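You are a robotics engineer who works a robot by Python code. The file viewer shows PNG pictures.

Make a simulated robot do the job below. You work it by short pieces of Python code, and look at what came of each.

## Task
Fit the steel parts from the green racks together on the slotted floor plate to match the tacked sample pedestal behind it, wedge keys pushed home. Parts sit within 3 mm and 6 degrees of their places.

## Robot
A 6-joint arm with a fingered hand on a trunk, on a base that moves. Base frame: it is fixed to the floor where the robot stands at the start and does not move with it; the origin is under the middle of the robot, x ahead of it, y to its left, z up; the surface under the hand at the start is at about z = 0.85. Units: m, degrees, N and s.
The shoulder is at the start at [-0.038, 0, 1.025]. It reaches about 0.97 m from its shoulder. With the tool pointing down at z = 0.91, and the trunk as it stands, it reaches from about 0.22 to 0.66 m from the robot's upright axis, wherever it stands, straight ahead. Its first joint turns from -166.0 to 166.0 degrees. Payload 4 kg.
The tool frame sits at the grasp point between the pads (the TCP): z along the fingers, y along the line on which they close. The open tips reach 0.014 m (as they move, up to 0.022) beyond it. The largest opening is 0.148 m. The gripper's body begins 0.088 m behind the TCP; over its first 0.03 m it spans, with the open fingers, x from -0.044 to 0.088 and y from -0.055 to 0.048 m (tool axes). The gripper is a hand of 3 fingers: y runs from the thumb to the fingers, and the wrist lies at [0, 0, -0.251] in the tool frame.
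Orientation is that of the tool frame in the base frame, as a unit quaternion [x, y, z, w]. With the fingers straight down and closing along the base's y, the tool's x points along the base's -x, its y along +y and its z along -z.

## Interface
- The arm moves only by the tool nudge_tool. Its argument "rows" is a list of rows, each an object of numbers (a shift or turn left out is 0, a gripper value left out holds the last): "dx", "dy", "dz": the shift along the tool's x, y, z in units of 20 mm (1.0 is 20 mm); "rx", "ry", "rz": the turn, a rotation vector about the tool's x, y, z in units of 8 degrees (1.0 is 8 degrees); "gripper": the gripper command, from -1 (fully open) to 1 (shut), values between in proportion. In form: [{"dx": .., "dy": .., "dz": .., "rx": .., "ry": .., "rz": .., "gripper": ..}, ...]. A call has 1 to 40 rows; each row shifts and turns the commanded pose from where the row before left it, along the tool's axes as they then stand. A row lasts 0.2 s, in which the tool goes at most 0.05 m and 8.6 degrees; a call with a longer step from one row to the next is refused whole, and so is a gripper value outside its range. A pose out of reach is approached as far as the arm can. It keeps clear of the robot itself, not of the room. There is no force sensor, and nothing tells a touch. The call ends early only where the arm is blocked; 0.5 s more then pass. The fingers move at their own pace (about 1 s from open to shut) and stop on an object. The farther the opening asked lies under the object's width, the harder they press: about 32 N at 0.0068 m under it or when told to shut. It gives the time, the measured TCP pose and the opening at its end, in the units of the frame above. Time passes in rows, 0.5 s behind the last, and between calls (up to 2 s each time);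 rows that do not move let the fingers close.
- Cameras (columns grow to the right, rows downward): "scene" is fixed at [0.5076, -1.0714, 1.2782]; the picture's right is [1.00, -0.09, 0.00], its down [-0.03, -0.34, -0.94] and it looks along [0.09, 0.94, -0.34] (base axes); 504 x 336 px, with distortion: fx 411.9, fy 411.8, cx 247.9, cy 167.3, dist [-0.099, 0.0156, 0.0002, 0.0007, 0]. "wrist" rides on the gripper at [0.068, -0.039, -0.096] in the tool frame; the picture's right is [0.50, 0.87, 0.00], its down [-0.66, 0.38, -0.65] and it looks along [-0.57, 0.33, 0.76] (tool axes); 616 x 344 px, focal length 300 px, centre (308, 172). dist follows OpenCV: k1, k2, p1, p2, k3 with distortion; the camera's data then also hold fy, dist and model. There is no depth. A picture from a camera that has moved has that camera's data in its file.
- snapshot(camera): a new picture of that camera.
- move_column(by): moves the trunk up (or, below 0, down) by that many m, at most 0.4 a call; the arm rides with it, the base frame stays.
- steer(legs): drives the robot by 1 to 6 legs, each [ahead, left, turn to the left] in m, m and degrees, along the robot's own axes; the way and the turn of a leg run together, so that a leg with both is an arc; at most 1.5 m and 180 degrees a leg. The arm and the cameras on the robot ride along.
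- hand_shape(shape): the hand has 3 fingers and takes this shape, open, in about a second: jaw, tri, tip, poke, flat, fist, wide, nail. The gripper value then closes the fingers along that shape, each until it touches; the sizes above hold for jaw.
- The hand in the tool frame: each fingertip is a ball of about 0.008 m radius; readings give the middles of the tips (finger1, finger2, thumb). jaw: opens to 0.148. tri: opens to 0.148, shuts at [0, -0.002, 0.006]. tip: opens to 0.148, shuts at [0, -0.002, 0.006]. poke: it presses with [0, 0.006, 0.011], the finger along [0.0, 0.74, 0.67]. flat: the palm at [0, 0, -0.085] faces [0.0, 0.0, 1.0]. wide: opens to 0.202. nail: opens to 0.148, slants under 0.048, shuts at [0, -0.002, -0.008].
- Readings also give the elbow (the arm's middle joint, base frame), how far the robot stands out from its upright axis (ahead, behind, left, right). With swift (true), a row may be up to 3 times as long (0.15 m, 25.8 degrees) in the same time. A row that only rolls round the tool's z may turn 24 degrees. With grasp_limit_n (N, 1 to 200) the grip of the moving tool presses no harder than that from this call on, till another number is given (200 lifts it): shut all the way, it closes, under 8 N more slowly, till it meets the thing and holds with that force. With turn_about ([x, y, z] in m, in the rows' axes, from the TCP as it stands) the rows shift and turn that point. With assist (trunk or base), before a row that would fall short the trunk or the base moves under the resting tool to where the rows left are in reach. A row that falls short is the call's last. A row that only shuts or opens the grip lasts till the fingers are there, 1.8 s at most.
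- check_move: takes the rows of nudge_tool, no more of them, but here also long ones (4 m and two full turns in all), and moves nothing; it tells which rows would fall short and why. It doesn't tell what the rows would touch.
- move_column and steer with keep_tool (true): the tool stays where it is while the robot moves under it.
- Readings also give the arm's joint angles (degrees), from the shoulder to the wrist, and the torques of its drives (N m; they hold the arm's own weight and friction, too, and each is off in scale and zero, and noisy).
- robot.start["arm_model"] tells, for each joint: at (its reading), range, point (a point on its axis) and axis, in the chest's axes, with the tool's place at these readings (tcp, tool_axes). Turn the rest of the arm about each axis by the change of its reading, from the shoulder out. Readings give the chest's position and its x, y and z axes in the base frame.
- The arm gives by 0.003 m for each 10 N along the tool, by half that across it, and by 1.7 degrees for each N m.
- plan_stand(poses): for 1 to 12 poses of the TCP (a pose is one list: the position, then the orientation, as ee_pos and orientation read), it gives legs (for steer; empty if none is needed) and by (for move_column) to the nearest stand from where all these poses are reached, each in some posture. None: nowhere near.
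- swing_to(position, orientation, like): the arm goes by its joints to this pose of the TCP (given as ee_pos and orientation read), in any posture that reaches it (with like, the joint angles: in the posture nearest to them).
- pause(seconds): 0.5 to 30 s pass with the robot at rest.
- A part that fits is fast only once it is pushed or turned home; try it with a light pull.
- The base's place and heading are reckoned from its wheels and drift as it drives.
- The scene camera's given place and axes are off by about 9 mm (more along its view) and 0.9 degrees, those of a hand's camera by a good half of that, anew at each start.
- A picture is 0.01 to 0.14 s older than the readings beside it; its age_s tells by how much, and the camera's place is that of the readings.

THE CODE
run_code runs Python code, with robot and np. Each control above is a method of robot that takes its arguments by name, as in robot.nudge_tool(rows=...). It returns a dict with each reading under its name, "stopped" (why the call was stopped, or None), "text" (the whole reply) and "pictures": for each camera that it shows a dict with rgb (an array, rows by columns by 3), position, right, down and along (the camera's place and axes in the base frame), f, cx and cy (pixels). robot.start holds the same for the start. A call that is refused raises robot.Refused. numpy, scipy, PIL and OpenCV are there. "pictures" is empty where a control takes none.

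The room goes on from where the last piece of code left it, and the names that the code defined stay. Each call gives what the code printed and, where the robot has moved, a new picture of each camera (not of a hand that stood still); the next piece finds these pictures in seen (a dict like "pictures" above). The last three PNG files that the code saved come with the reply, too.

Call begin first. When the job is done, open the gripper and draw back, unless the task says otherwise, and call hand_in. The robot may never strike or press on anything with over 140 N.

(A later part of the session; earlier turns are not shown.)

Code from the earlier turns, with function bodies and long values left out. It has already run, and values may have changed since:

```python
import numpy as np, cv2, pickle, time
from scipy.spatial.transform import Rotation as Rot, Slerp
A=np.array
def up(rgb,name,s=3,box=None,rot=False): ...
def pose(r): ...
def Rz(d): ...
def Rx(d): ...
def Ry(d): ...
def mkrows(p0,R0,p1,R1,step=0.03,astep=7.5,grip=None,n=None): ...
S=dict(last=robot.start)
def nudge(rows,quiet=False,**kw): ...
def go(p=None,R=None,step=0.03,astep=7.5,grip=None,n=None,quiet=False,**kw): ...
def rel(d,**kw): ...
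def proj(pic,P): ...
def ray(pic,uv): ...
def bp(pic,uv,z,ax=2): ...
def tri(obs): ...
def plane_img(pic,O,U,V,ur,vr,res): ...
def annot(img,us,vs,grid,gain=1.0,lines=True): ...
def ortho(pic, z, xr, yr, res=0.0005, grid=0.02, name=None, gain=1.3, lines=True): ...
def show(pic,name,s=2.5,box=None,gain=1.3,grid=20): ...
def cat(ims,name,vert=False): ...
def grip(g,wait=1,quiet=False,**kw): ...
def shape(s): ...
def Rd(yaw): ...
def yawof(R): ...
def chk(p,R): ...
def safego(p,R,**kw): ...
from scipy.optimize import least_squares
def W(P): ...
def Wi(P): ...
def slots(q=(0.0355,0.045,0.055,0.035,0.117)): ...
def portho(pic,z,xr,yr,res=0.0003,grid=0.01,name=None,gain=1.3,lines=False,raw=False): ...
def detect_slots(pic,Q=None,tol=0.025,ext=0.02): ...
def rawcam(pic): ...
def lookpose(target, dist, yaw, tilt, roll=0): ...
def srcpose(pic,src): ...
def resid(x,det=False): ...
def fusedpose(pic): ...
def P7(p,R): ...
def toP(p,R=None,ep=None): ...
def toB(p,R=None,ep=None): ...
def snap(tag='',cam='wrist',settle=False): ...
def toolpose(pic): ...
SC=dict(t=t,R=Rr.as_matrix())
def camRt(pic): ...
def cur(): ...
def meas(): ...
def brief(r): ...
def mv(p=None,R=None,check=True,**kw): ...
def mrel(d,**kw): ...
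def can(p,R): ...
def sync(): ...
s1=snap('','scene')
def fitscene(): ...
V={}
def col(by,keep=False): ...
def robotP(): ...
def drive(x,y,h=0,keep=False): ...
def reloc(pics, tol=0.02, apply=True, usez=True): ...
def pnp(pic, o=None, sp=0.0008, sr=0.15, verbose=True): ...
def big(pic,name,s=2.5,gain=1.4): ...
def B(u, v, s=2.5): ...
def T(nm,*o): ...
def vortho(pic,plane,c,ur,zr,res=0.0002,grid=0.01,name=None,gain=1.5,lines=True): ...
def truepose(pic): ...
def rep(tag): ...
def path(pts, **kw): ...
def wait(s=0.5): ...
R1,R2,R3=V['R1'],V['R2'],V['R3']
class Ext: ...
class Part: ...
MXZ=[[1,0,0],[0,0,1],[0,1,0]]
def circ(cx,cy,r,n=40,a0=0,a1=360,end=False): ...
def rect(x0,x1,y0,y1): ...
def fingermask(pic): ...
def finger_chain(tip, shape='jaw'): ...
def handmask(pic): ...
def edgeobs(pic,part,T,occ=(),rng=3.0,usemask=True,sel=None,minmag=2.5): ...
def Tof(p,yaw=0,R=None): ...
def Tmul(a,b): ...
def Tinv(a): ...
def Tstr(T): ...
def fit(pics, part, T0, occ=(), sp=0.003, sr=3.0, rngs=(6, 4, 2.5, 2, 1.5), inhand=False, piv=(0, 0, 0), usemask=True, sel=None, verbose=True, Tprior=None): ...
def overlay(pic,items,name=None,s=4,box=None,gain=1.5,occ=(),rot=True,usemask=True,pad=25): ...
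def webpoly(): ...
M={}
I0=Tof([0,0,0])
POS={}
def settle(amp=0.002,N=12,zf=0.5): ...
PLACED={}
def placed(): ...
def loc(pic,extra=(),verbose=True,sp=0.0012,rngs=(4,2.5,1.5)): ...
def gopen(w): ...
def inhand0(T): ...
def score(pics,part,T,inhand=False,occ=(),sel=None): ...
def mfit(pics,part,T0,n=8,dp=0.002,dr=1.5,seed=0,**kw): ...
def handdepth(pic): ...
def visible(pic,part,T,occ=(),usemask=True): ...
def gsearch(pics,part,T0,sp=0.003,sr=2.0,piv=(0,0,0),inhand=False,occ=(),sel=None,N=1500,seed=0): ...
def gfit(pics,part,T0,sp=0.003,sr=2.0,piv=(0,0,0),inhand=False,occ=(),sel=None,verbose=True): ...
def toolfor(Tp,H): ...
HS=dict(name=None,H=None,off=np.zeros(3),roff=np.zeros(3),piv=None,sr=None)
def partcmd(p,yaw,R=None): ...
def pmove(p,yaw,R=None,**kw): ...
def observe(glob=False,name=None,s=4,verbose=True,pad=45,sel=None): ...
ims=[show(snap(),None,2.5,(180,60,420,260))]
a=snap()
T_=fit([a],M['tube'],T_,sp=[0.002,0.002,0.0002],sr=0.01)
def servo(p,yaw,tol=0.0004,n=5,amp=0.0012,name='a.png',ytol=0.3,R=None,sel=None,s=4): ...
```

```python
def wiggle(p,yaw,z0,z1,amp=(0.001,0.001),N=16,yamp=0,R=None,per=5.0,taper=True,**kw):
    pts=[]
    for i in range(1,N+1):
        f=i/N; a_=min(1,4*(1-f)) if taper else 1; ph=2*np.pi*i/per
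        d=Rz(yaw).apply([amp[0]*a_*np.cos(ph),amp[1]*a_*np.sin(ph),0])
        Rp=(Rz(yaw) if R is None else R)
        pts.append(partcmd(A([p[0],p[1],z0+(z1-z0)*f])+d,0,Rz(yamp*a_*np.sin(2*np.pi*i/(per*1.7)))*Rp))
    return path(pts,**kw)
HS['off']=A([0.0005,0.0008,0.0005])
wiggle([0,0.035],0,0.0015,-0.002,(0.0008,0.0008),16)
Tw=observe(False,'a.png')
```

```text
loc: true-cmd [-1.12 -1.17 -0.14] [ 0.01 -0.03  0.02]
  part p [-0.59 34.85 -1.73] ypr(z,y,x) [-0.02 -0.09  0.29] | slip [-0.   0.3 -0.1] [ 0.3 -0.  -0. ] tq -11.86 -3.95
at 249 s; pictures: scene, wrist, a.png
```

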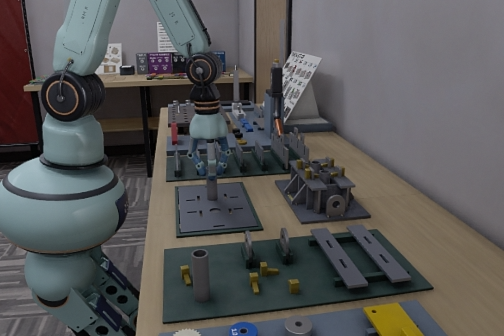

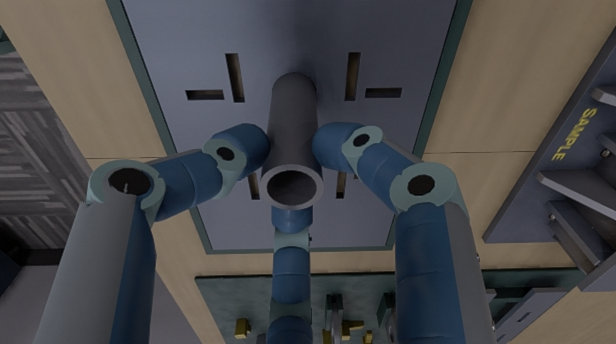

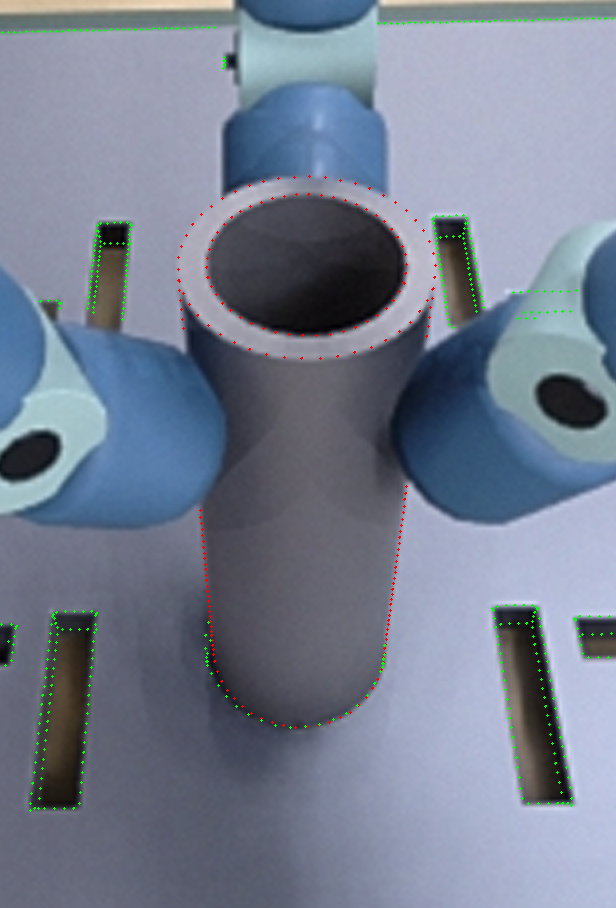

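```python
wiggle([0,0.035],0,-0.002,-0.0065,(0.0005,0.0005),10)
Tw=observe(False,'a.png')
if Tw[0][2]<-0.004:
    grip(gopen(0.03)); grip(gopen(0.045)); mrel([0,0,0.035],step=0.01)
    a=snap(); loc(a,extra=[(M['tube'],Tw)]); T_=fit([a],M['tube'],Tw,sp=0.001,sr=[1,1,0.01],occ=[(M['plate'],I0)],rngs=(3,2,1.5)); PLACED['tube1']=T_
    overlay(a,[(M['tube'],T_),(M['plate'],I0)],'b.png',s=4,pad=50)
```

```text
loc: true-cmd [-1.44 -0.77  0.54] [ 0.11 -0.04  0.02]
  part p [ 0.14 33.75 -5.13] ypr(z,y,x) [-0.04 -0.86 -0.96] | slip [ 1.  -1.7  0.3] [-1.2 -0.8  0. ] tq -12.16 -3.67
g 0.5945945945945945 w 0.0277 tips [[0.0186, 0.0108, 0.0061], [-0.018, 0.0112, 0.0064], [-0.0006, -0.0226, 0.0062]] None
g 0.3918918918918919 w 0.0449 tips [[0.0258, 0.015, 0.0055], [-0.0264, 0.0156, 0.0058], [-0.0005, -0.0302, 0.0056]] None
t 255 p [ -1.9  33.9 106.4] err [-2.1 -1.6  0.5] erot [ 0.18 -0.33 -0.17] w 0.0452 
loc: true-cmd [-2.01 -0.77 -1.61] [ 0.08 -0.07  0.05]
fit p [ 0.12 33.69 -5.58] ypr(z,y,x) [-0.05 -0.1   0.04] n [230] rms 0.15 sd [0.12 0.22 0.42] [0.17 0.1  0.01]
at 255 s; pictures: scene, wrist, a.png, b.png
```

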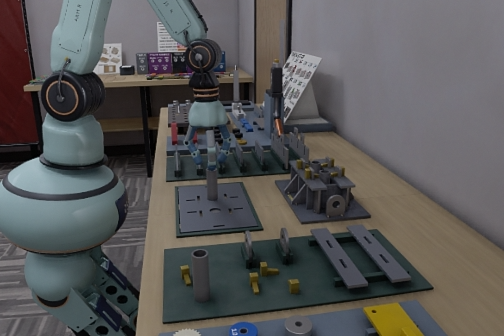

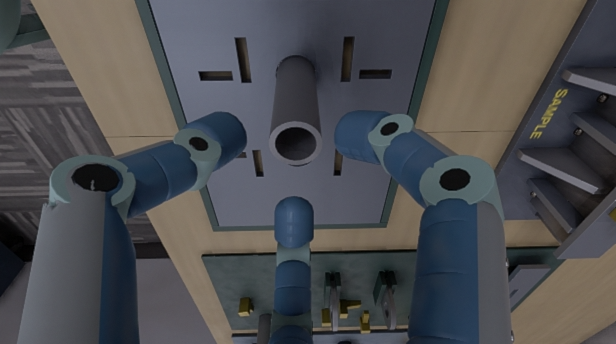

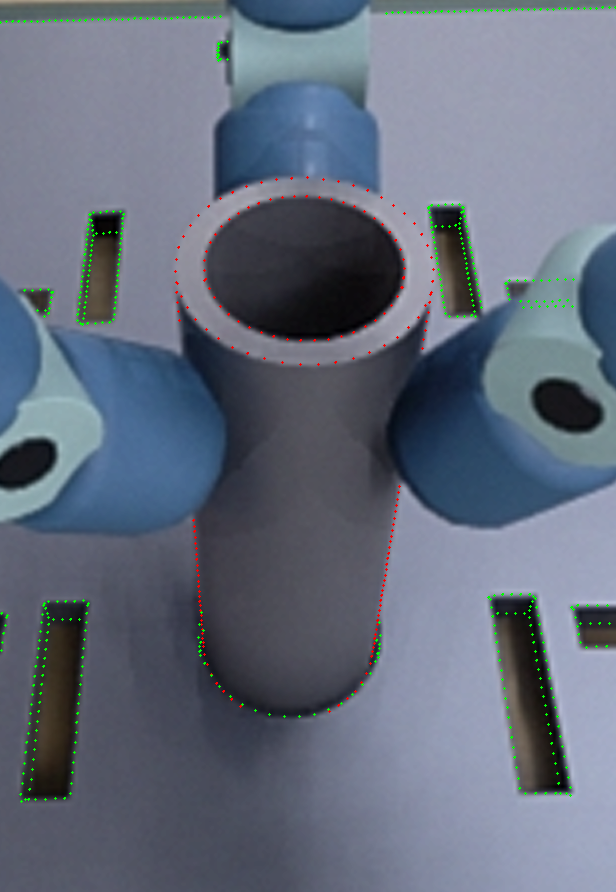

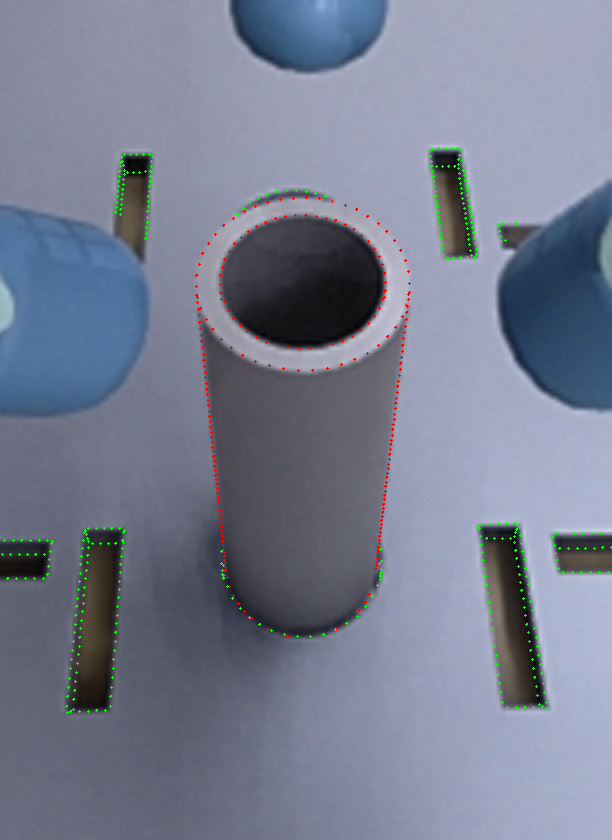

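```python
PLACED['tube1']=Tof([0,0.0346,-0.0056])
mv([0,0.035,0.14]); mv([-0.056,-0.3606,0.14],-120); mv([-0.056,-0.3606,0.108],step=0.015); settle(); a=snap()
T_=fit([a],M['tube'],POS['tubeB'],sp=[0.002,0.002,0.0005],sr=0.01,rngs=(4,2,1.5))
mv([T_[0][0],T_[0][1],0.076],step=0.012); settle(0.0015,8)
a=snap(); T_=fit([a],M['tube'],T_,sp=[0.002,0.002,0.0005],sr=0.01,rngs=(4,2,1.5)); H=Tmul(Tinv(toolpose(a)),T_); print(Tstr(H))
grip(gopen(0.033)); grip(1,wait=2,grasp_limit_n=6)
mrel([0,0,0.03],step=0.008); a=snap()
H=gfit([a],M['tube'],H,inhand=True,sp=0.002,sr=[2,2,0.01],piv=(0,0,0.072))
overlay(a,[(M['tube'],Tmul(toolpose(a),H))],'a.png',s=4,pad=50)
HS.update(name='tube',H=H,piv=(0,0,0.072),sr=[2,2,0.01])
```

```text
t 256 p [ -0.1  34.8 141.2] err [-0.1 -0.2  1.2] erot [ 0.18 -0.33 -0.17] w 0.0452 
t 259 p [ -61.9 -363.3  141.6] err [-5.9 -2.7  1.6] erot [ 0.26 -0.25 -0.07] w 0.0452 
t 260 p [ -57.9 -360.   108.9] err [-1.9  0.6  0.9] erot [ 0.21 -0.15 -0.07] w 0.0452 
fit p [ -55.24 -360.51   -1.79] ypr(z,y,x) [0. 0. 0.] n [214] rms 0.13 sd [0.06 0.24 0.36] [0.01 0.01 0.01]
t 264 p [ -54.3 -361.6   76.1] err [ 1.  -1.1  0.1] erot [ 0.21 -0.15 -0.07] w 0.0452 
fit p [ -55.68 -361.09   -1.47] ypr(z,y,x) [0. 0. 0.] n [213] rms 0.15 sd [0.05 0.25 0.26] [0.01 0.01 0.01]
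p [-0.32  0.42 76.93] ypr(z,y,x) [ 59.93  -0.09 179.85]
g 0.554054054054054 w 0.0334 tips [[0.0191, 0.0108, 0.0039], [-0.018, 0.0113, 0.0034], [0.0, -0.0211, 0.0048]] None
g 1 w 0.0228 tips [[0.0161, 0.0102, 0.0061], [-0.0174, 0.0104, 0.005], [-0.0006, -0.0174, 0.0062]] None
t 270 p [ -57.9 -361.3  105.5] err [-2.6 -0.8 -0.5] erot [-0.05 -0.15 -0.07] w 0.0224 
fit p [ 0.46  0.71 76.35] ypr(z,y,x) [  59.93    0.16 -179.05] n [182] rms 0.13 sd [0.06 0.31 0.32] [0.23 0.1  0.01]
at 270 s; pictures: scene, wrist, a.png
```

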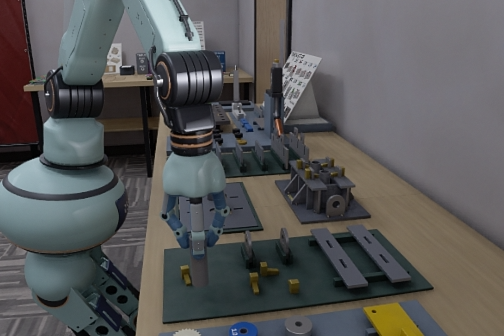

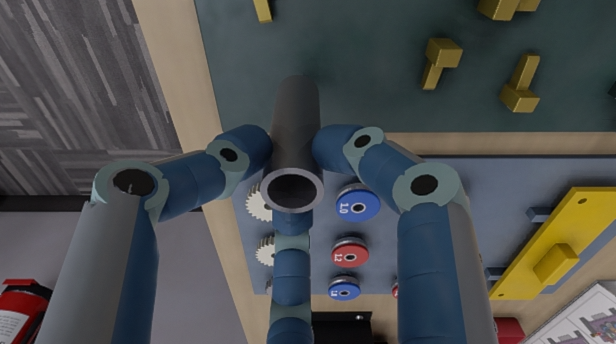

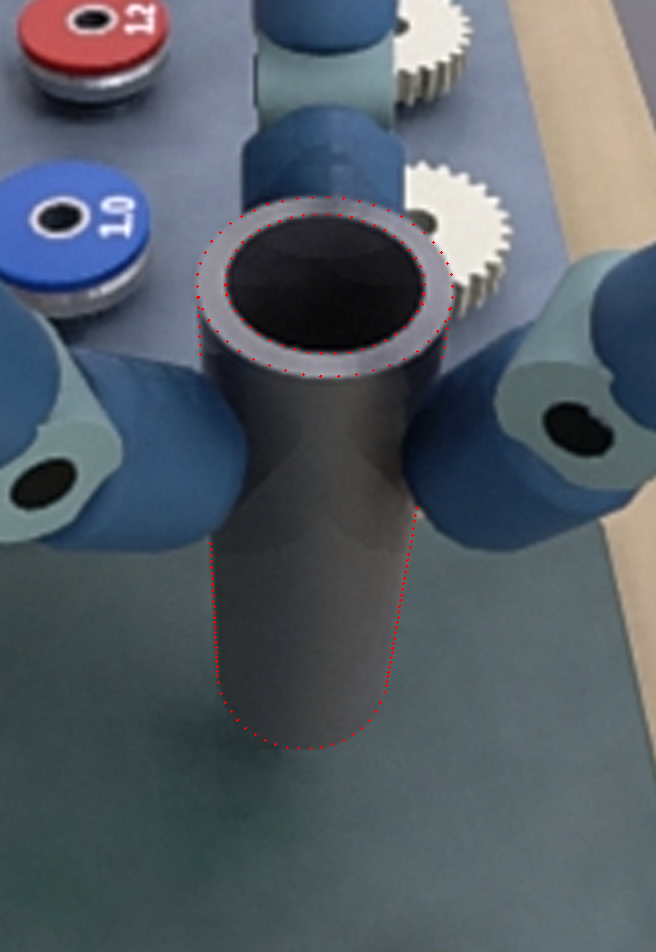

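```python
mrel([0,0,0.025],step=0.015)
pmove([0,-0.06,0.05],0,step=0.02); pmove([0,-0.035,0.012],0,step=0.01); observe(True)
Tw=servo([0,-0.035,0.002],0,tol=0.0006,n=3)
```

```text
t 270 p [ -58.  -362.8  130.1] err [-2.8 -2.3 -0.9] erot [-0.05 -0.15 -0.07] w 0.0224 
t 274 p [ -2.  -56.5 128.3] err [-1.9  1.5  1.4] erot [ 0.17 -0.33 -0.16] w 0.0217 
t 276 p [ -0.3 -33.2  89.7] err [-0.2 -0.2  0.8] erot [ 0.32 -0.37 -0.16] w 0.0217 
loc: true-cmd [-1.1   1.59  0.41] [-0.08 -0.09  0.06]
  part p [  0.36 -32.84  12.57] ypr(z,y,x) [ 0.06 -0.81 -0.59] | slip [ 0.7 -0.5 -0.3] [-0.7 -0.6 -0. ] tq -13.17 -4.48
servo 0 err [-0.68  0.52 -0.06] [-0.09 -0.14  0.05] off [0.5 0.8 0.5]
servo 1 err [-0.08  0.58  0.36] [0.02 0.02 0.05] off [1.08 0.4  0.53]
at 281 s; pictures: scene, wrist, a.png
```

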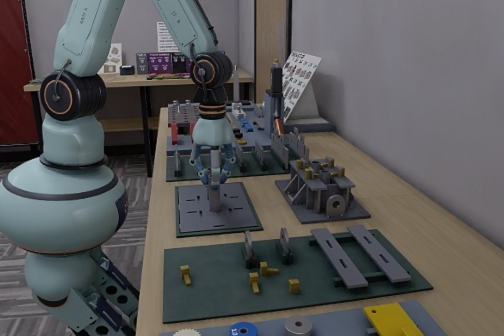

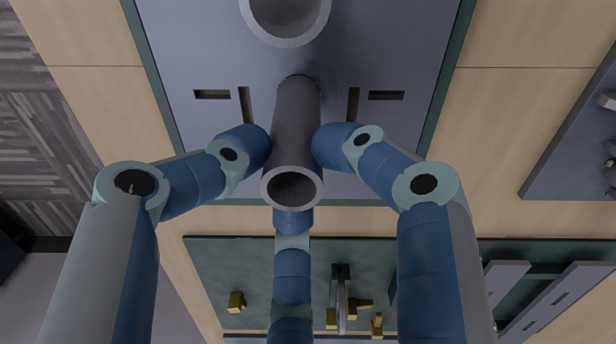

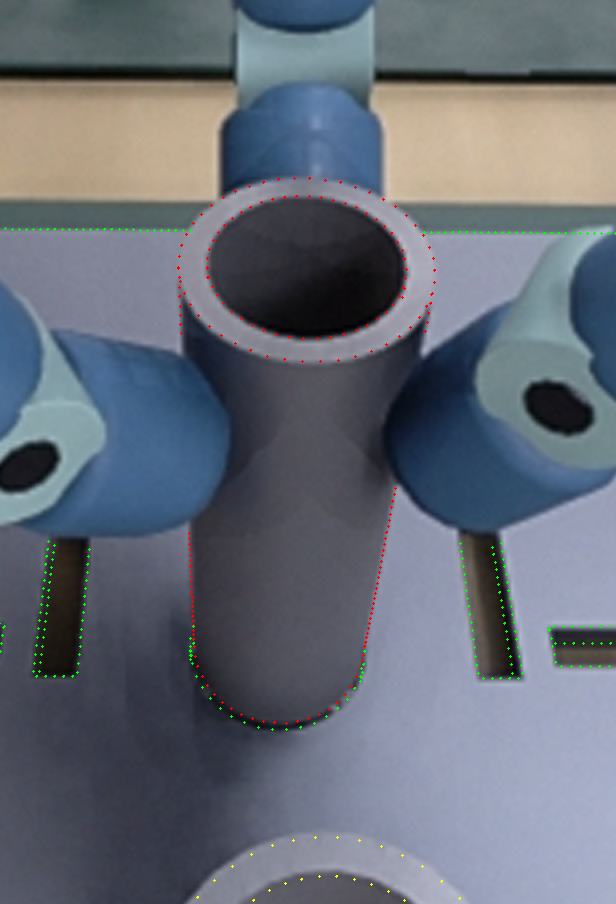

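```python
wiggle([0,-0.035],0,0.0015,-0.002,(0.0008,0.0008),16)
Tw=observe(False,'a.png')
if Tw[0][2]<-0.0012:
    wiggle([0,-0.035],0,-0.002,-0.0065,(0.0005,0.0005),10)
    Tw=observe(False,'a.png')
if Tw[0][2]<-0.004:
    grip(gopen(0.03)); grip(gopen(0.045)); mrel([0,0,0.035],step=0.01)
    a=snap(); loc(a,extra=[(M['tube'],Tw)]); T_=fit([a],M['tube'],Tw,sp=0.001,sr=[1,1,0.01],occ=[(M['plate'],I0)],rngs=(3,2,1.5)); PLACED['tube2']=Tof([0,-0.035,-0.0056])
    overlay(a,[(M['tube'],T_),(M['plate'],I0)],'b.png',s=4,pad=50)
```

```text
loc: true-cmd [-0.46 -0.04  0.91] [ 0.07 -0.07  0.09]
  part p [ -0.65 -34.52  -0.33] ypr(z,y,x) [0.07 1.26 0.  ] | slip [-1.2  0.   0.2] [-0.1  1.2  0. ] tq -12.75 -4.27
at 284 s; pictures: scene, wrist, a.png
```

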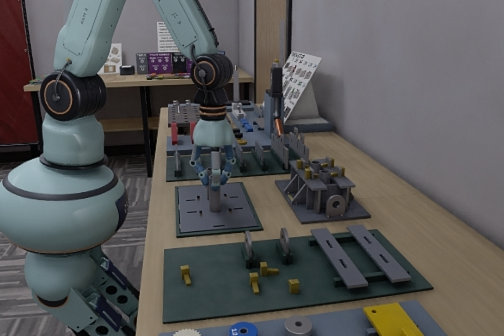

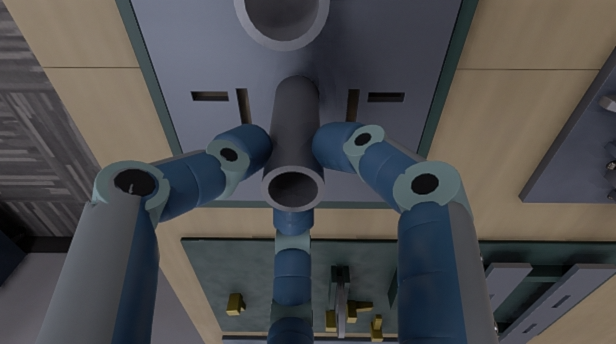

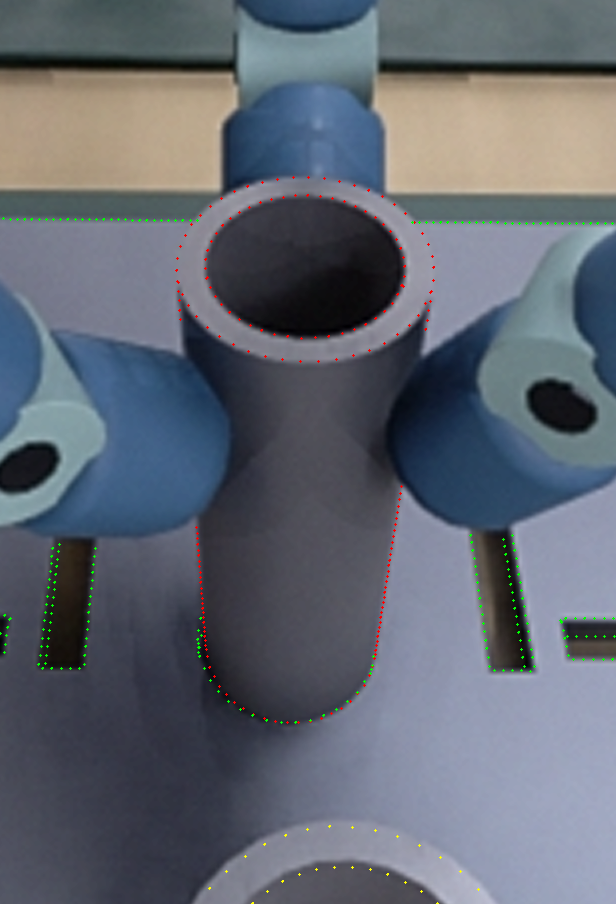

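```python
def upd(g=0.5):
    tp,Rm=toolpose(HS['pic']); cp,cR=cur()
    HS['off']=(1-g)*HS['off']+g*(cp-tp); HS['roff']=(1-g)*HS['roff']+g*(cR*Rot.from_matrix(Rm).inv()).as_rotvec()
def perr(Tw,p,yaw):
    e=Rz(-yaw).apply(Tw[0]-A(p)); er=np.degrees((Rz(-yaw)*Rot.from_matrix(Tw[1])).as_rotvec()); return e,er
def peck(p,yaw,n=6,tol=(0.0005,0.0005),ytol=0.5,zup=0.0018,zdn=-0.0025,zin=-0.0012,tries=4,name='a.png',sel=None,R=None,s=4):
    # p: place of the part at first touch
    p=A(p,float)
    for k in range(n):
        for j in range(tries):
            pmove(p+[0,0,zup],yaw,R,n=2,quiet=True,check=False)
            Tw=observe(False,None,verbose=False,sel=sel); e,er=perr(Tw,p,yaw)
            print(' up',k,j,np.round(e*1e3,2),np.round(er,2))
            if abs(e[0])<tol[0] and abs(e[1])<tol[1] and abs(er[2])<ytol: break
            if e[2]>0.0003 or j==0: upd(0.5)
        cp,cR=cur(); mv(cp+[0,0,zdn-e[2]],n=3,quiet=True,check=False)
        Tw=observe(False,name,verbose=False,sel=sel,s=s); e,er=perr(Tw,p,yaw)
        print('DOWN',k,np.round(e*1e3,2),np.round(er,2),'tq',S['last']['joint torques'][1])
        if e[2]<zin: return True
    return False
ok=peck([0,-0.035,0],0,ytol=9)
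if ok:
    wiggle([0,-0.035],0,-0.002,-0.0065,(0.0005,0.0005),10)
    Tw=observe(False,'a.png')
    if Tw[0][2]<-0.004:
        grip(gopen(0.03)); grip(gopen(0.045)); mrel([0,0,0.035],step=0.01)
        a=snap(); loc(a,extra=[(M['tube'],Tw)]); T_=fit([a],M['tube'],Tw,sp=0.001,sr=[1,1,0.01],occ=[(M['plate'],I0)],rngs=(3,2,1.5)); PLACED['tube2']=Tof([0,-0.035,-0.0056])
        overlay(a,[(M['tube'],T_),(M['plate'],I0)],'b.png',s=4,pad=50)
```

```text
up 0 0 [ 0.88 -0.92  1.91] [-0.5  -0.41  0.12]
 up 0 1 [ 0.58 -1.49  1.85] [-0.06 -0.07  0.02]
 up 0 2 [-0.16 -0.39  2.15] [ 0.05 -0.04  0.08]
DOWN 0 [-0.39  1.09 -0.36] [ 0.12 -0.82  0.06] tq -12.53
 up 1 0 [-0.13  0.78  2.29] [0.06 0.06 0.1 ]
 up 1 1 [-0.15  0.74  1.9 ] [-0.02 -0.    0.06]
 up 1 2 [-0.15  0.79  1.68] [-0.02  0.01  0.04]
 up 1 3 [-0.2  -0.11  2.08] [ 0.07 -0.05  0.05]
DOWN 1 [ 0.19  0.35 -2.79] [-0.33  0.04  0.05] tq -13.03
loc: true-cmd [-0.93 -0.09  0.62] [ 0.01 -0.11  0.12]
  part p [  0.06 -35.1   -5.4 ] ypr(z,y,x) [ 0.07 -0.05 -0.  ] | slip [0.1 0.1 0.4] [ 0.2 -0.  -0. ] tq -11.32 -3.27
g 0.5945945945945945 w 0.028 tips [[0.0203, 0.0112, 0.0064], [-0.0195, 0.0113, 0.0068], [-0.001, -0.0227, 0.0059]] None
g 0.3918918918918919 w 0.044 tips [[0.0266, 0.0149, 0.0054], [-0.027, 0.0152, 0.0061], [0.0005, -0.0312, 0.0057]] None
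t 297 p [ -0.7 -33.9 106.6] err [-0.7  0.3  1.6] erot [-0.19 -0.37  0.14] w 0.044 
loc: true-cmd [-1.45  0.2  -0.05] [-0.04 -0.02  0.09]
fit p [  0.05 -35.16  -5.71] ypr(z,y,x) [0.07 0.1  0.03] n [220] rms 0.19 sd [0.14 0.47 0.41] [0.34 0.12 0.01]
at 297 s; pictures: scene, wrist, a.png, b.png
```

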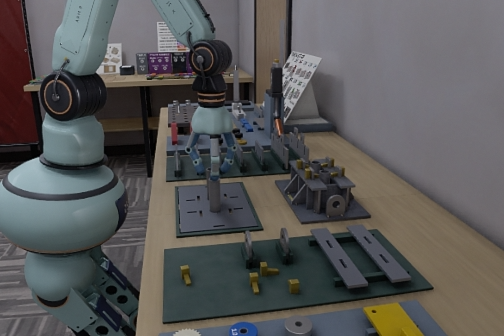

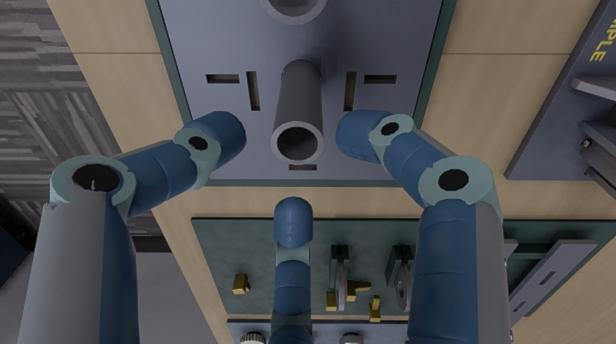

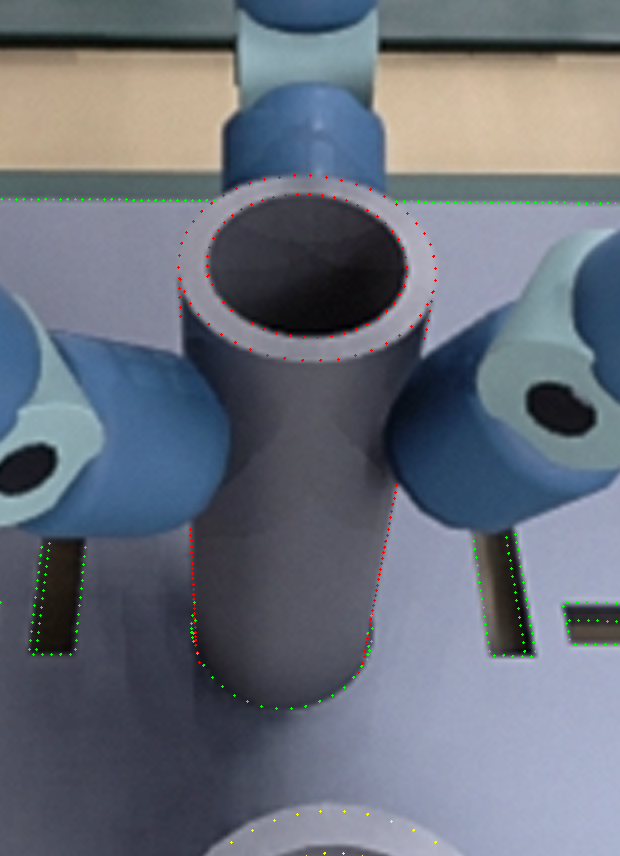

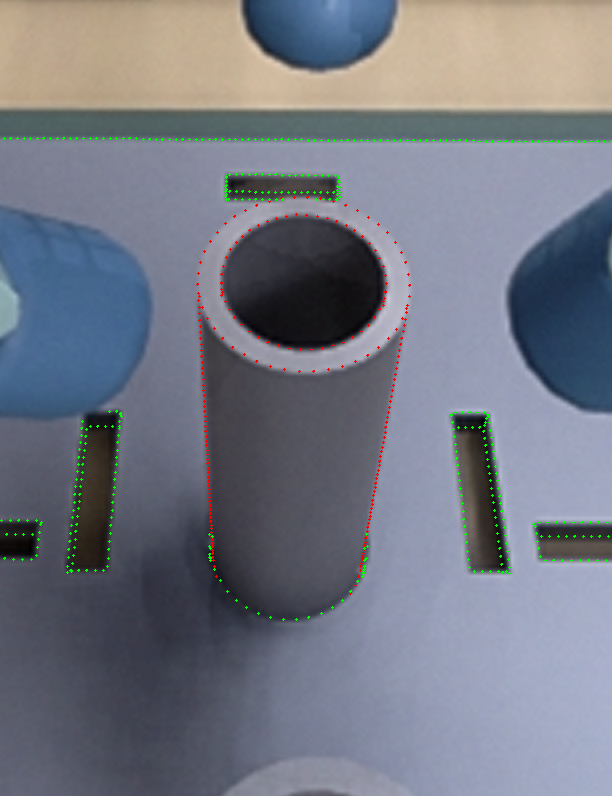

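```python
mv([0,-0.035,0.14]); grip(-1)
mv([-0.02,-0.26,0.14],-60,step=0.02); mv([-0.02,-0.26,0.075],-30,step=0.015); V['G1']=snap('lug',settle=True)
a=vortho(V['G1'],'x',0.037,(-0.295,-0.225),(-0.005,0.07),0.0001,0.005,None,lines=False,gain=1.8)
b=vortho(s1,'y',-0.001-0.119,(0.235,0.305),(-0.005,0.07),0.0001,0.005,None,lines=False,gain=1.8)
cat([a,b],'a.png')
```

```text
t 298 p [ -1.6 -36.  140.7] err [-1.6 -1.   0.7] erot [-0.24 -0.27  0.14] w 0.044 
g -1 w 0.1469 tips [[0.0713, 0.0415, 0.0067], [-0.0706, 0.0407, 0.006], [0.0006, -0.0815, 0.006]] None
t 302 p [ -21.3 -259.4  138.9] err [-1.3  0.6 -1.1] erot [ 0.06  0.1  -0.18] w 0.1469 
t 303 p [ -19.  -259.2   73.3] err [ 1.   0.8 -1.7] erot [ 0.15 -0.29 -0.23] w 0.1469
at 304 s; pictures: scene, wrist, a.png
```

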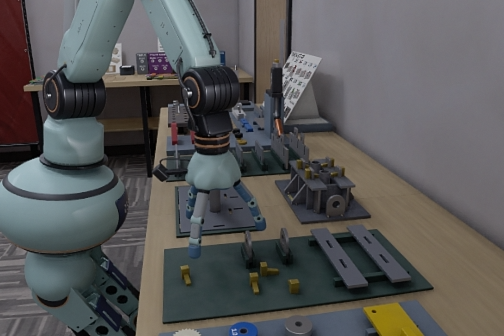

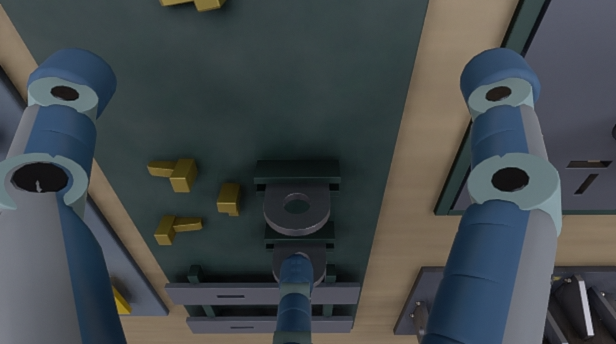

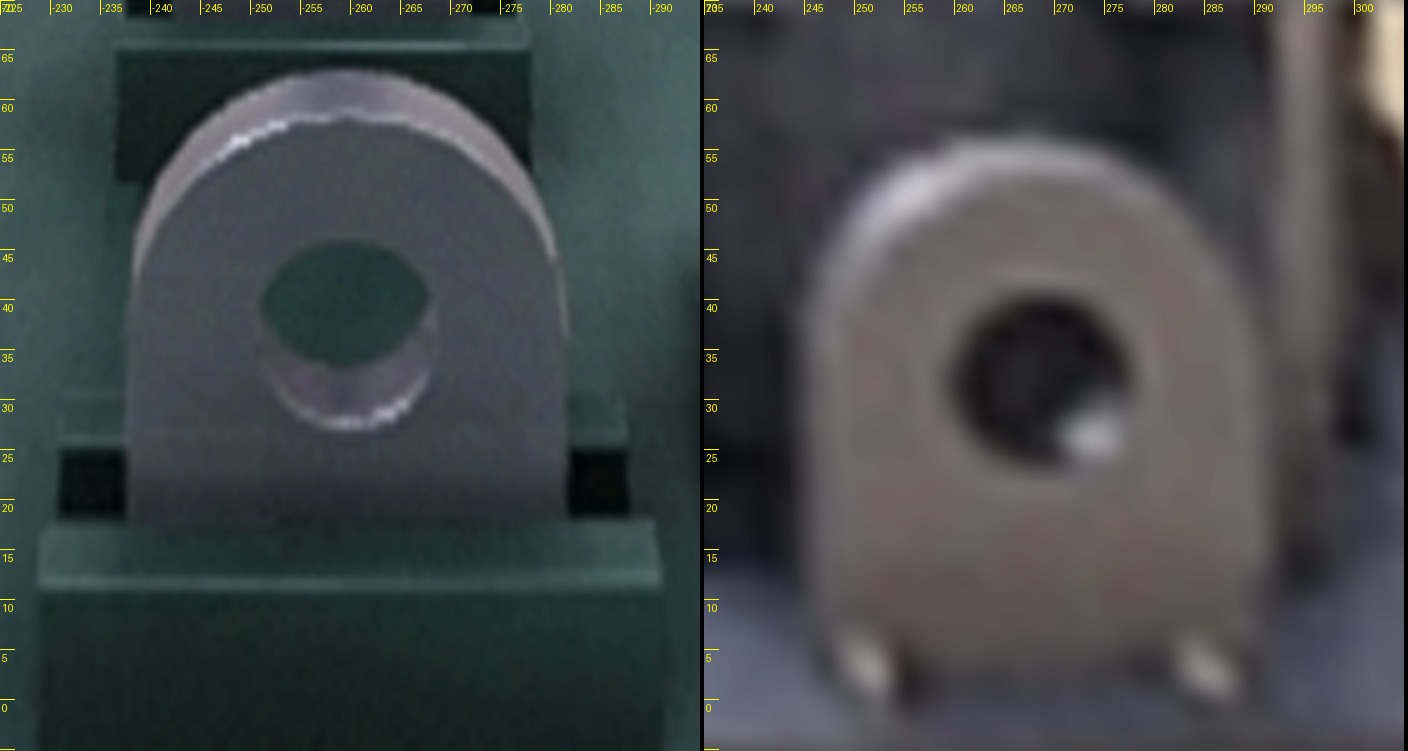

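```python
M['lug']=Part([Ext([[[-22,0],[-12,0],[-12,-5.5],[12,-5.5],[12,0],[22,0]]+circ(0,30,22,25,0,180,True),circ(0,30,9,32)],-3,3,MXZ)],sp=0.0012)
above=lambda z:(lambda P:P[:,2]>z)
POS['lug1']=gfit([V['G1'],R2,R3],M['lug'],Tof([0.040,-0.2595,0.0063],-90),sp=0.001,sr=1,sel=above(0.014))
POS['lug2']=gfit([R1,R2,R3],M['lug'],Tof([0.105,-0.2595,0.0063],-90),sp=0.002,sr=1,sel=above(0.014))
def pickplate(name,T,gx,gz,force,wopen=0.032,yoff=-0.003,hover=0.035,lift=0.03,selz=0.014,sr=(2,2,2),close=True):
    part=M[name]; yaw=Rot.from_matrix(T[1]).as_euler('ZYX',degrees=True)[0]
    yaw=yaw+360*np.round((HS['yaw']-yaw)/360)
    def tcp(T): return T[0]+T[1]@A([gx,-yoff,gz+0.006])
    grip(gopen(wopen),quiet=True)
    mv(tcp(T)+[0,0,hover],yaw,step=0.015); settle(0.0015,8); a=snap()
    T=fit([a],part,T,sp=[0.0015,0.0015,0.0007],sr=[1,0.5,0.5],piv=(0,0,gz),sel=above(selz),rngs=(4,2.5,1.5))
    yaw=yaw+((Rot.from_matrix(T[1]).as_euler('ZYX',degrees=True)[0]-yaw+180)%360-180)
    mv(tcp(T),yaw,step=0.008); settle(0.001,8); a=snap()
    T=fit([a],part,T,sp=[0.001,0.001,0.001],sr=[0.5,0.3,0.3],piv=(0,0,gz),sel=above(selz),rngs=(4,2.5,1.5),verbose=False)
    H=Tmul(Tinv(toolpose(a)),T); print('grip point in tool',np.round((H[0]+H[1]@A([gx,0,gz]))*1e3,1))
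    HS.update(name=name,H=H,piv=(gx,0,gz),sr=list(sr))
    i0=overlay(a,[(part,T)],None,s=3,box=(180,40,420,260))
    if not close: i0.save('a.png'); return
    grip(gopen(0.016),quiet=True); grip(1,wait=2,grasp_limit_n=force)
    a=snap(); H=gfit([a],part,H,sp=0.0015,sr=sr,piv=HS['piv'],inhand=True,sel=above(selz)); i1=overlay(a,[(part,Tmul(toolpose(a),H))],None,s=3,box=(180,40,420,260))
    HS['H']=H
    cat([i0,i1],'a.png')
def liftcheck(dz,name='b.png',step=0.005,s=5,glob=True):
    mrel([0,0,dz],step=step); a=snap(); part=M[HS['name']]
    HS['H']=gfit([a],part,HS['H'],sp=0.0015,sr=HS['sr'],piv=HS['piv'],inhand=True); print(S['last']['fingertips'],S['last']['joint torques'])
    overlay(a,[(part,Tmul(toolpose(a),HS['H']))],name,s=s,pad=40); return a
mv([-0.02,-0.26,0.10],-30); HS['yaw']=-90
pickplate('lug',POS['lug1'],0,0.0435,6)
```

```text
fit p [  40.23 -259.91    6.26] ypr(z,y,x) [-89.84  -0.42  -0.21] n [172, 177, 154] rms 0.23 sd [0.27 0.27 0.1 ] [0.37 0.57 0.47]
fit p [ 109.15 -259.46    4.87] ypr(z,y,x) [-89.77   0.8   -0.57] n [155, 158, 173] rms 0.22 sd [0.37 0.25 0.15] [0.33 0.76 0.31]
t 304 p [ -20.9 -260.8   99.7] err [-0.9 -0.8 -0.3] erot [ 0.01 -0.36 -0.23] w 0.1469 
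t 309 p [  42.6 -259.6   91.3] err [-0.8 -0.1  0.5] erot [-0.01 -0.16 -0.37] w 0.0314 
fit p [  40.78 -259.68    5.96] ypr(z,y,x) [-89.86  -0.44   0.36] n [157] rms 0.13 sd [0.44 0.19 0.59] [0.4  0.49 0.3 ]
t 312 p [  42.5 -262.1   56.2] err [-1.  -2.8  0.7] erot [-0.01 -0.32 -0.11] w 0.0314 
grip point in tool [-0.3 -2.3  6.3]
g 1 w 0.0058 tips [[0.0056, 0.0057, 0.0052], [-0.0071, 0.0059, 0.0053], [-0.0002, -0.0116, 0.0063]] None
fit p [-1.93 -1.11 50.73] ypr(z,y,x) [-179.95    0.39 -177.86] n [109] rms 0.18 sd [0.88 0.33 0.88] [0.63 1.54 0.47]
at 317 s; pictures: scene, wrist, a.png
```

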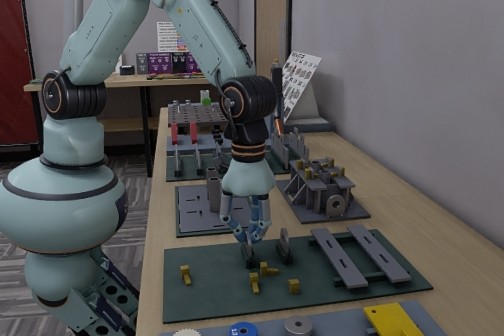

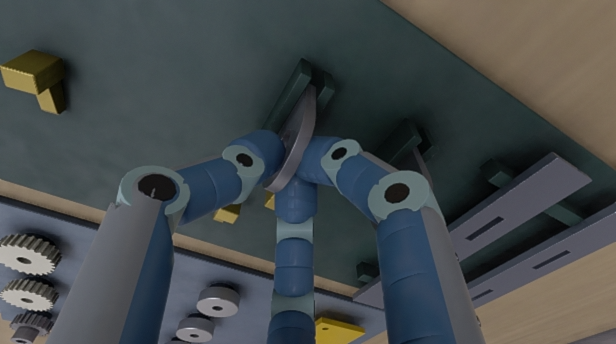

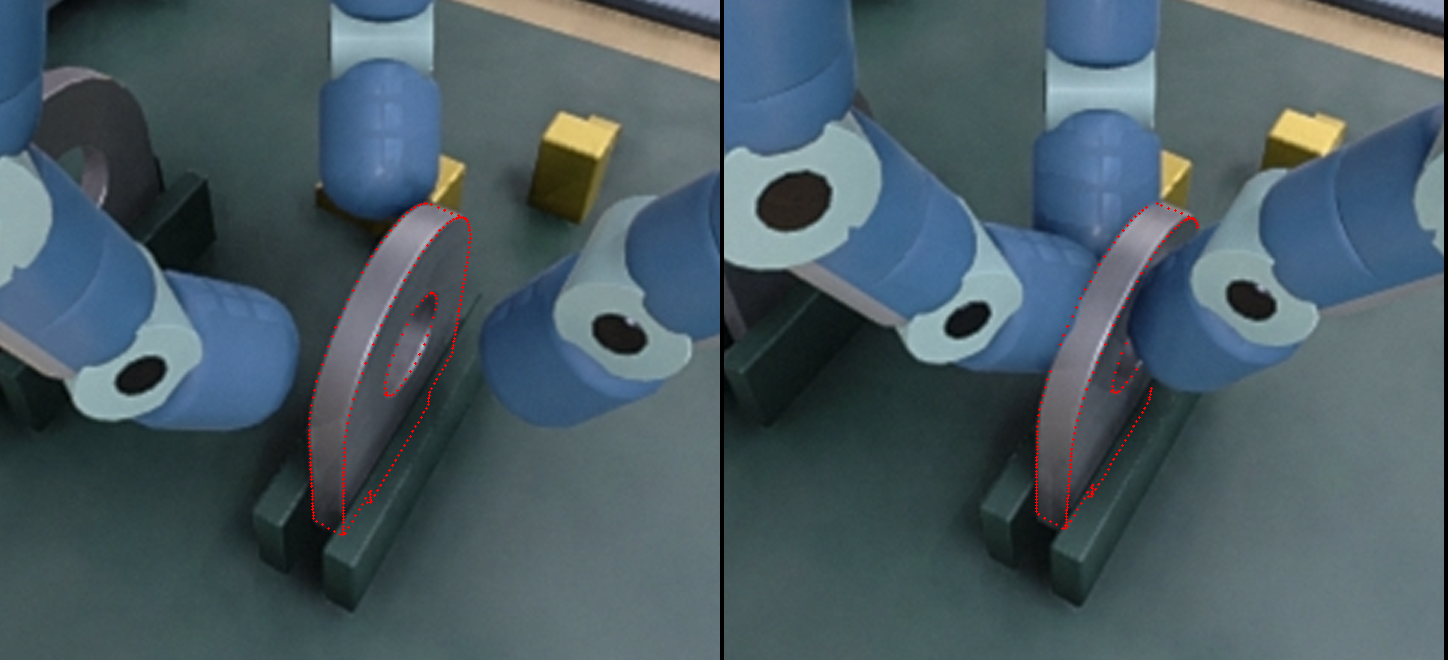

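```python
a=liftcheck(0.03,'a.png',s=7)
mrel([0,0,0.03],step=0.01); mv([0,-0.2,0.12],-90,step=0.02); b=snap()
HS['H']=gfit([b],M['lug'],HS['H'],sp=0.0015,sr=HS['sr'],piv=HS['piv'],inhand=True); overlay(b,[(M['lug'],Tmul(toolpose(b),HS['H']))],'b.png',s=7,pad=25)
```

```text
t 319 p [  41.4 -260.3   85.1] err [-2.  -1.  -0.4] erot [-0.18 -0.32 -0.11] w 0.0054 
fit p [ 0.32 -1.3  50.92] ypr(z,y,x) [-179.51   -2.9  -177.88] n [177] rms 0.21 sd [0.68 0.22 0.62] [0.2  0.76 0.32]
[[0.0056, 0.0057, 0.0052], [-0.0071, 0.0059, 0.0053], [-0.0002, -0.0116, 0.0063]] [1.31, -19.42, -1.43, -6.04, 0.17, 0.15, 0.09]
t 320 p [  42.2 -261.8  115.1] err [-1.3 -2.5 -0.4] erot [-0.18 -0.32 -0.11] w 0.0055 
t 321 p [  -0.8 -201.4  119.2] err [-0.8 -1.4 -0.8] erot [ 0.24 -0.09  0.11] w 0.0054 
fit p [ 0.24 -0.53 50.17] ypr(z,y,x) [-179.55   -3.33 -176.48] n [153] rms 0.17 sd [0.87 0.26 0.74] [0.35 1.24 0.55]
at 321 s; pictures: scene, wrist, a.png, b.png
```

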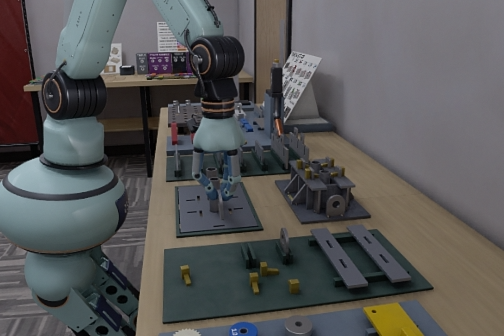

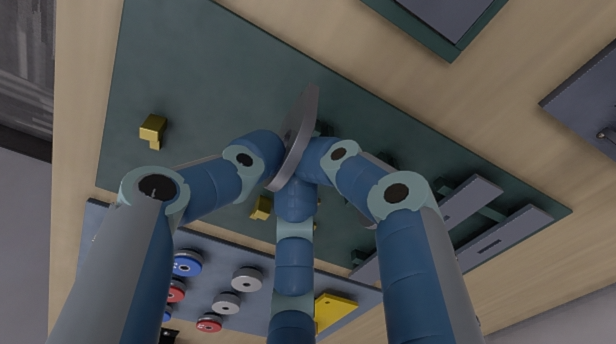

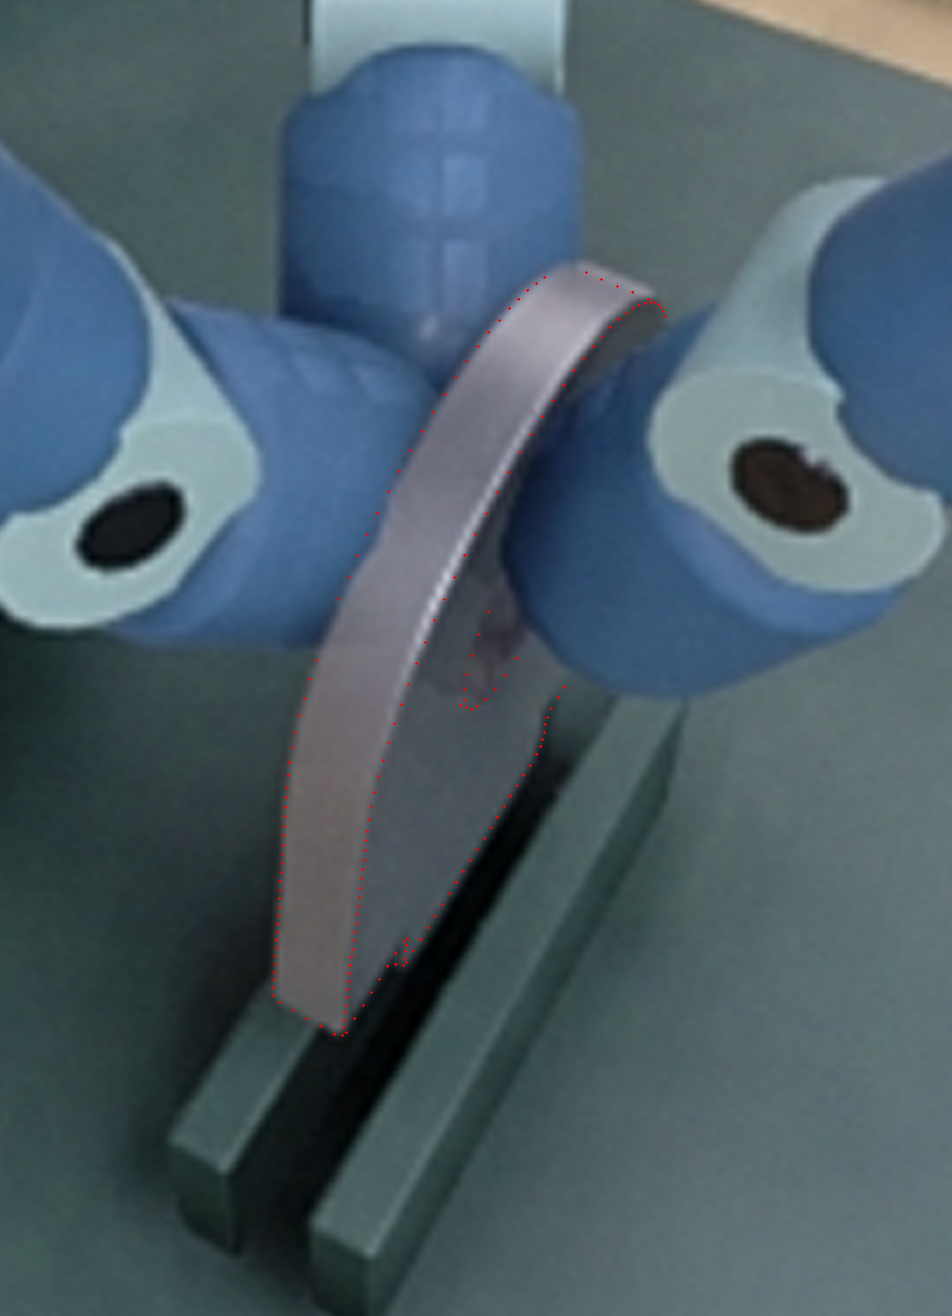

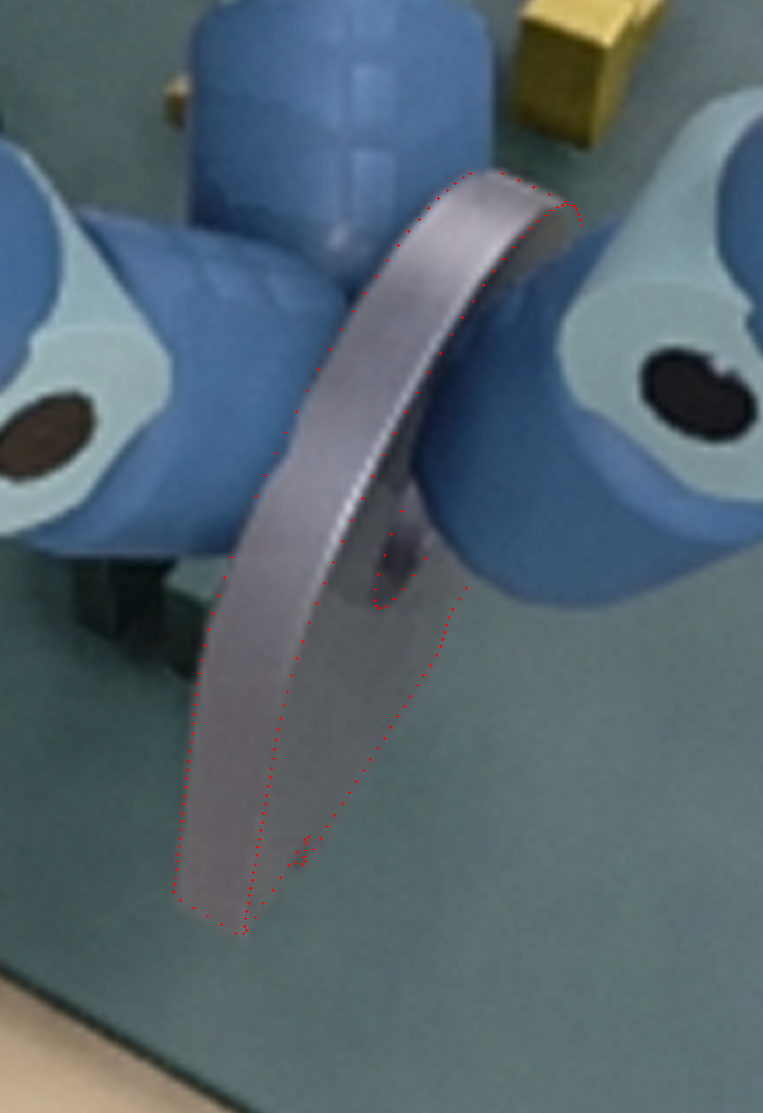

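```python
def toolpose(pic):
    if 'fix' in pic: return pic['fix']
    if pic['cam']=='scene': return toolpose(pic['mate'])
    if 'fused' not in pic: pic['fused']=fusedpose(pic)
    p,R=toP(pic['fused'][0],Rot.from_matrix(pic['fused'][1]),pic['ep']); return p,R.as_matrix()
def refscene(pics,items,sp=0.004,sr=0.4):
    SC1=dict(SC); x=np.zeros(6)
    def setc(c): SC['t']=SC1['t']+c[:3]; SC['R']=SC1['R']@Rot.from_rotvec(c[3:]).as_matrix()
    for rng in (1.5,1.2,1.0):
        ob=[(p,part,T,edgeobs(p,part,T,[(a_,b_) for a_,b_,_ in items if b_ is not T],rng,False,sel)) for p in pics for part,T,sel in items]
        def f(c):
            setc(c); r=[]
            for p,part,T,(idx,uv,n,w) in ob:
                if len(idx): e=((proj(p,part.P[idx]@T[1].T+T[0])-uv)*n).sum(1); r.append(np.sign(e)*0.4*np.sqrt(np.log1p((e/0.4)**2))*w/1.5)
            return np.concatenate(r+[c[:3]/sp,c[3:]/np.radians(sr)])
        s=least_squares(f,x,x_scale=0.01); x=s.x; setc(x)
    print('scene',x[:3]*1e3,np.degrees(x[3:]))
sc=snap('','scene')
refscene([sc],[(M['plate'],I0,lambda P:(P[:,2]>-0.0002)&(np.abs(P[:,0])<0.08)&(np.abs(P[:,1])<0.125)),(M['tube'],PLACED['tube2'],above(0.003)),(M['web'],POS['web1'],above(0.05))])
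overlay(sc,[(M['plate'],I0)]+placed(),'c.png',s=10,box=(165,150,275,240),usemask=False)
def observe(glob=False,name=None,s=4,verbose=True,pad=45,sel=None):
    pic=snap('obs'); part=M[HS['name']]; tp=toolpose(pic); pics=[pic]
    loc(pic,extra=[(part,Tmul(tp,HS['H']))],verbose=verbose)
    if HS.get('scene'):
        sc=snap('obs','scene'); sc['mate']=pic; pics.append(sc)
    kw=dict(inhand=True,piv=HS['piv'],occ=placed()+[(M['plate'],I0)],sel=sel or HS.get('sel'),verbose=False)
    if glob: Hn=gfit(pics,part,HS['H'],sp=0.0012,sr=HS['sr'],**kw)
    else: Hn=fit(pics,part,HS['H'],sp=0.0004,sr=A(HS['sr'])*0.4,rngs=(2.5,1.5,1.5),**kw)
    d=Tmul(Tinv(HS['H']),Hn); HS['H']=Hn; Tw=Tmul(toolpose(pic),Hn)
    if verbose: print('  part',Tstr(Tw),'| slip',np.round(d[0]*1e3,1),np.degrees(Rot.from_matrix(d[1]).as_rotvec()).round(1),'tq',S['last']['joint torques'][1],S['last']['joint torques'][3])
    if name:
        ims=[overlay(pic,[(part,Tw),(M['plate'],I0)]+placed(),None,s=s,pad=pad)]
        if HS.get('scene'): ims.append(overlay(pics[1],[(part,Tw)],None,s=10,pad=12))
        cat(ims,name)
    HS['pic']=pic; HS['Tw']=Tw
    return Tw
HS['scene']=True; HS['sel']=None
pmove([0,-0.15,0.06],0,step=0.02); pmove([0,-0.116,0.012],0,step=0.01); settle(0.001,8)
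Tw=observe(True,'a.png',s=6,pad=25)
```

```text
scene [ 0.1008  0.3777 -0.443 ] [ 0.011  -0.0212  0.1272]
t 324 p [  -3.4 -146.7  110.2] err [-1.6 -0.5  0.1] erot [ 0.09 -0.12  0.16] w 0.0054 
t 326 p [  -3.7 -112.4   61.1] err [-1.8 -0.1 -1. ] erot [-0.02 -0.24 -0.07] w 0.0054 
loc: true-cmd [-0.35 -0.17 -0.76] [0.07 0.08 0.09]
  part p [  -1.87 -116.24   12.1 ] ypr(z,y,x) [ 1.05  0.84 -0.03] | slip [-2.2 -0.1  0.8] [0.1 0.6 1.1] tq -13.72 -4.35
at 327 s; pictures: scene, wrist, c.png, a.png
```

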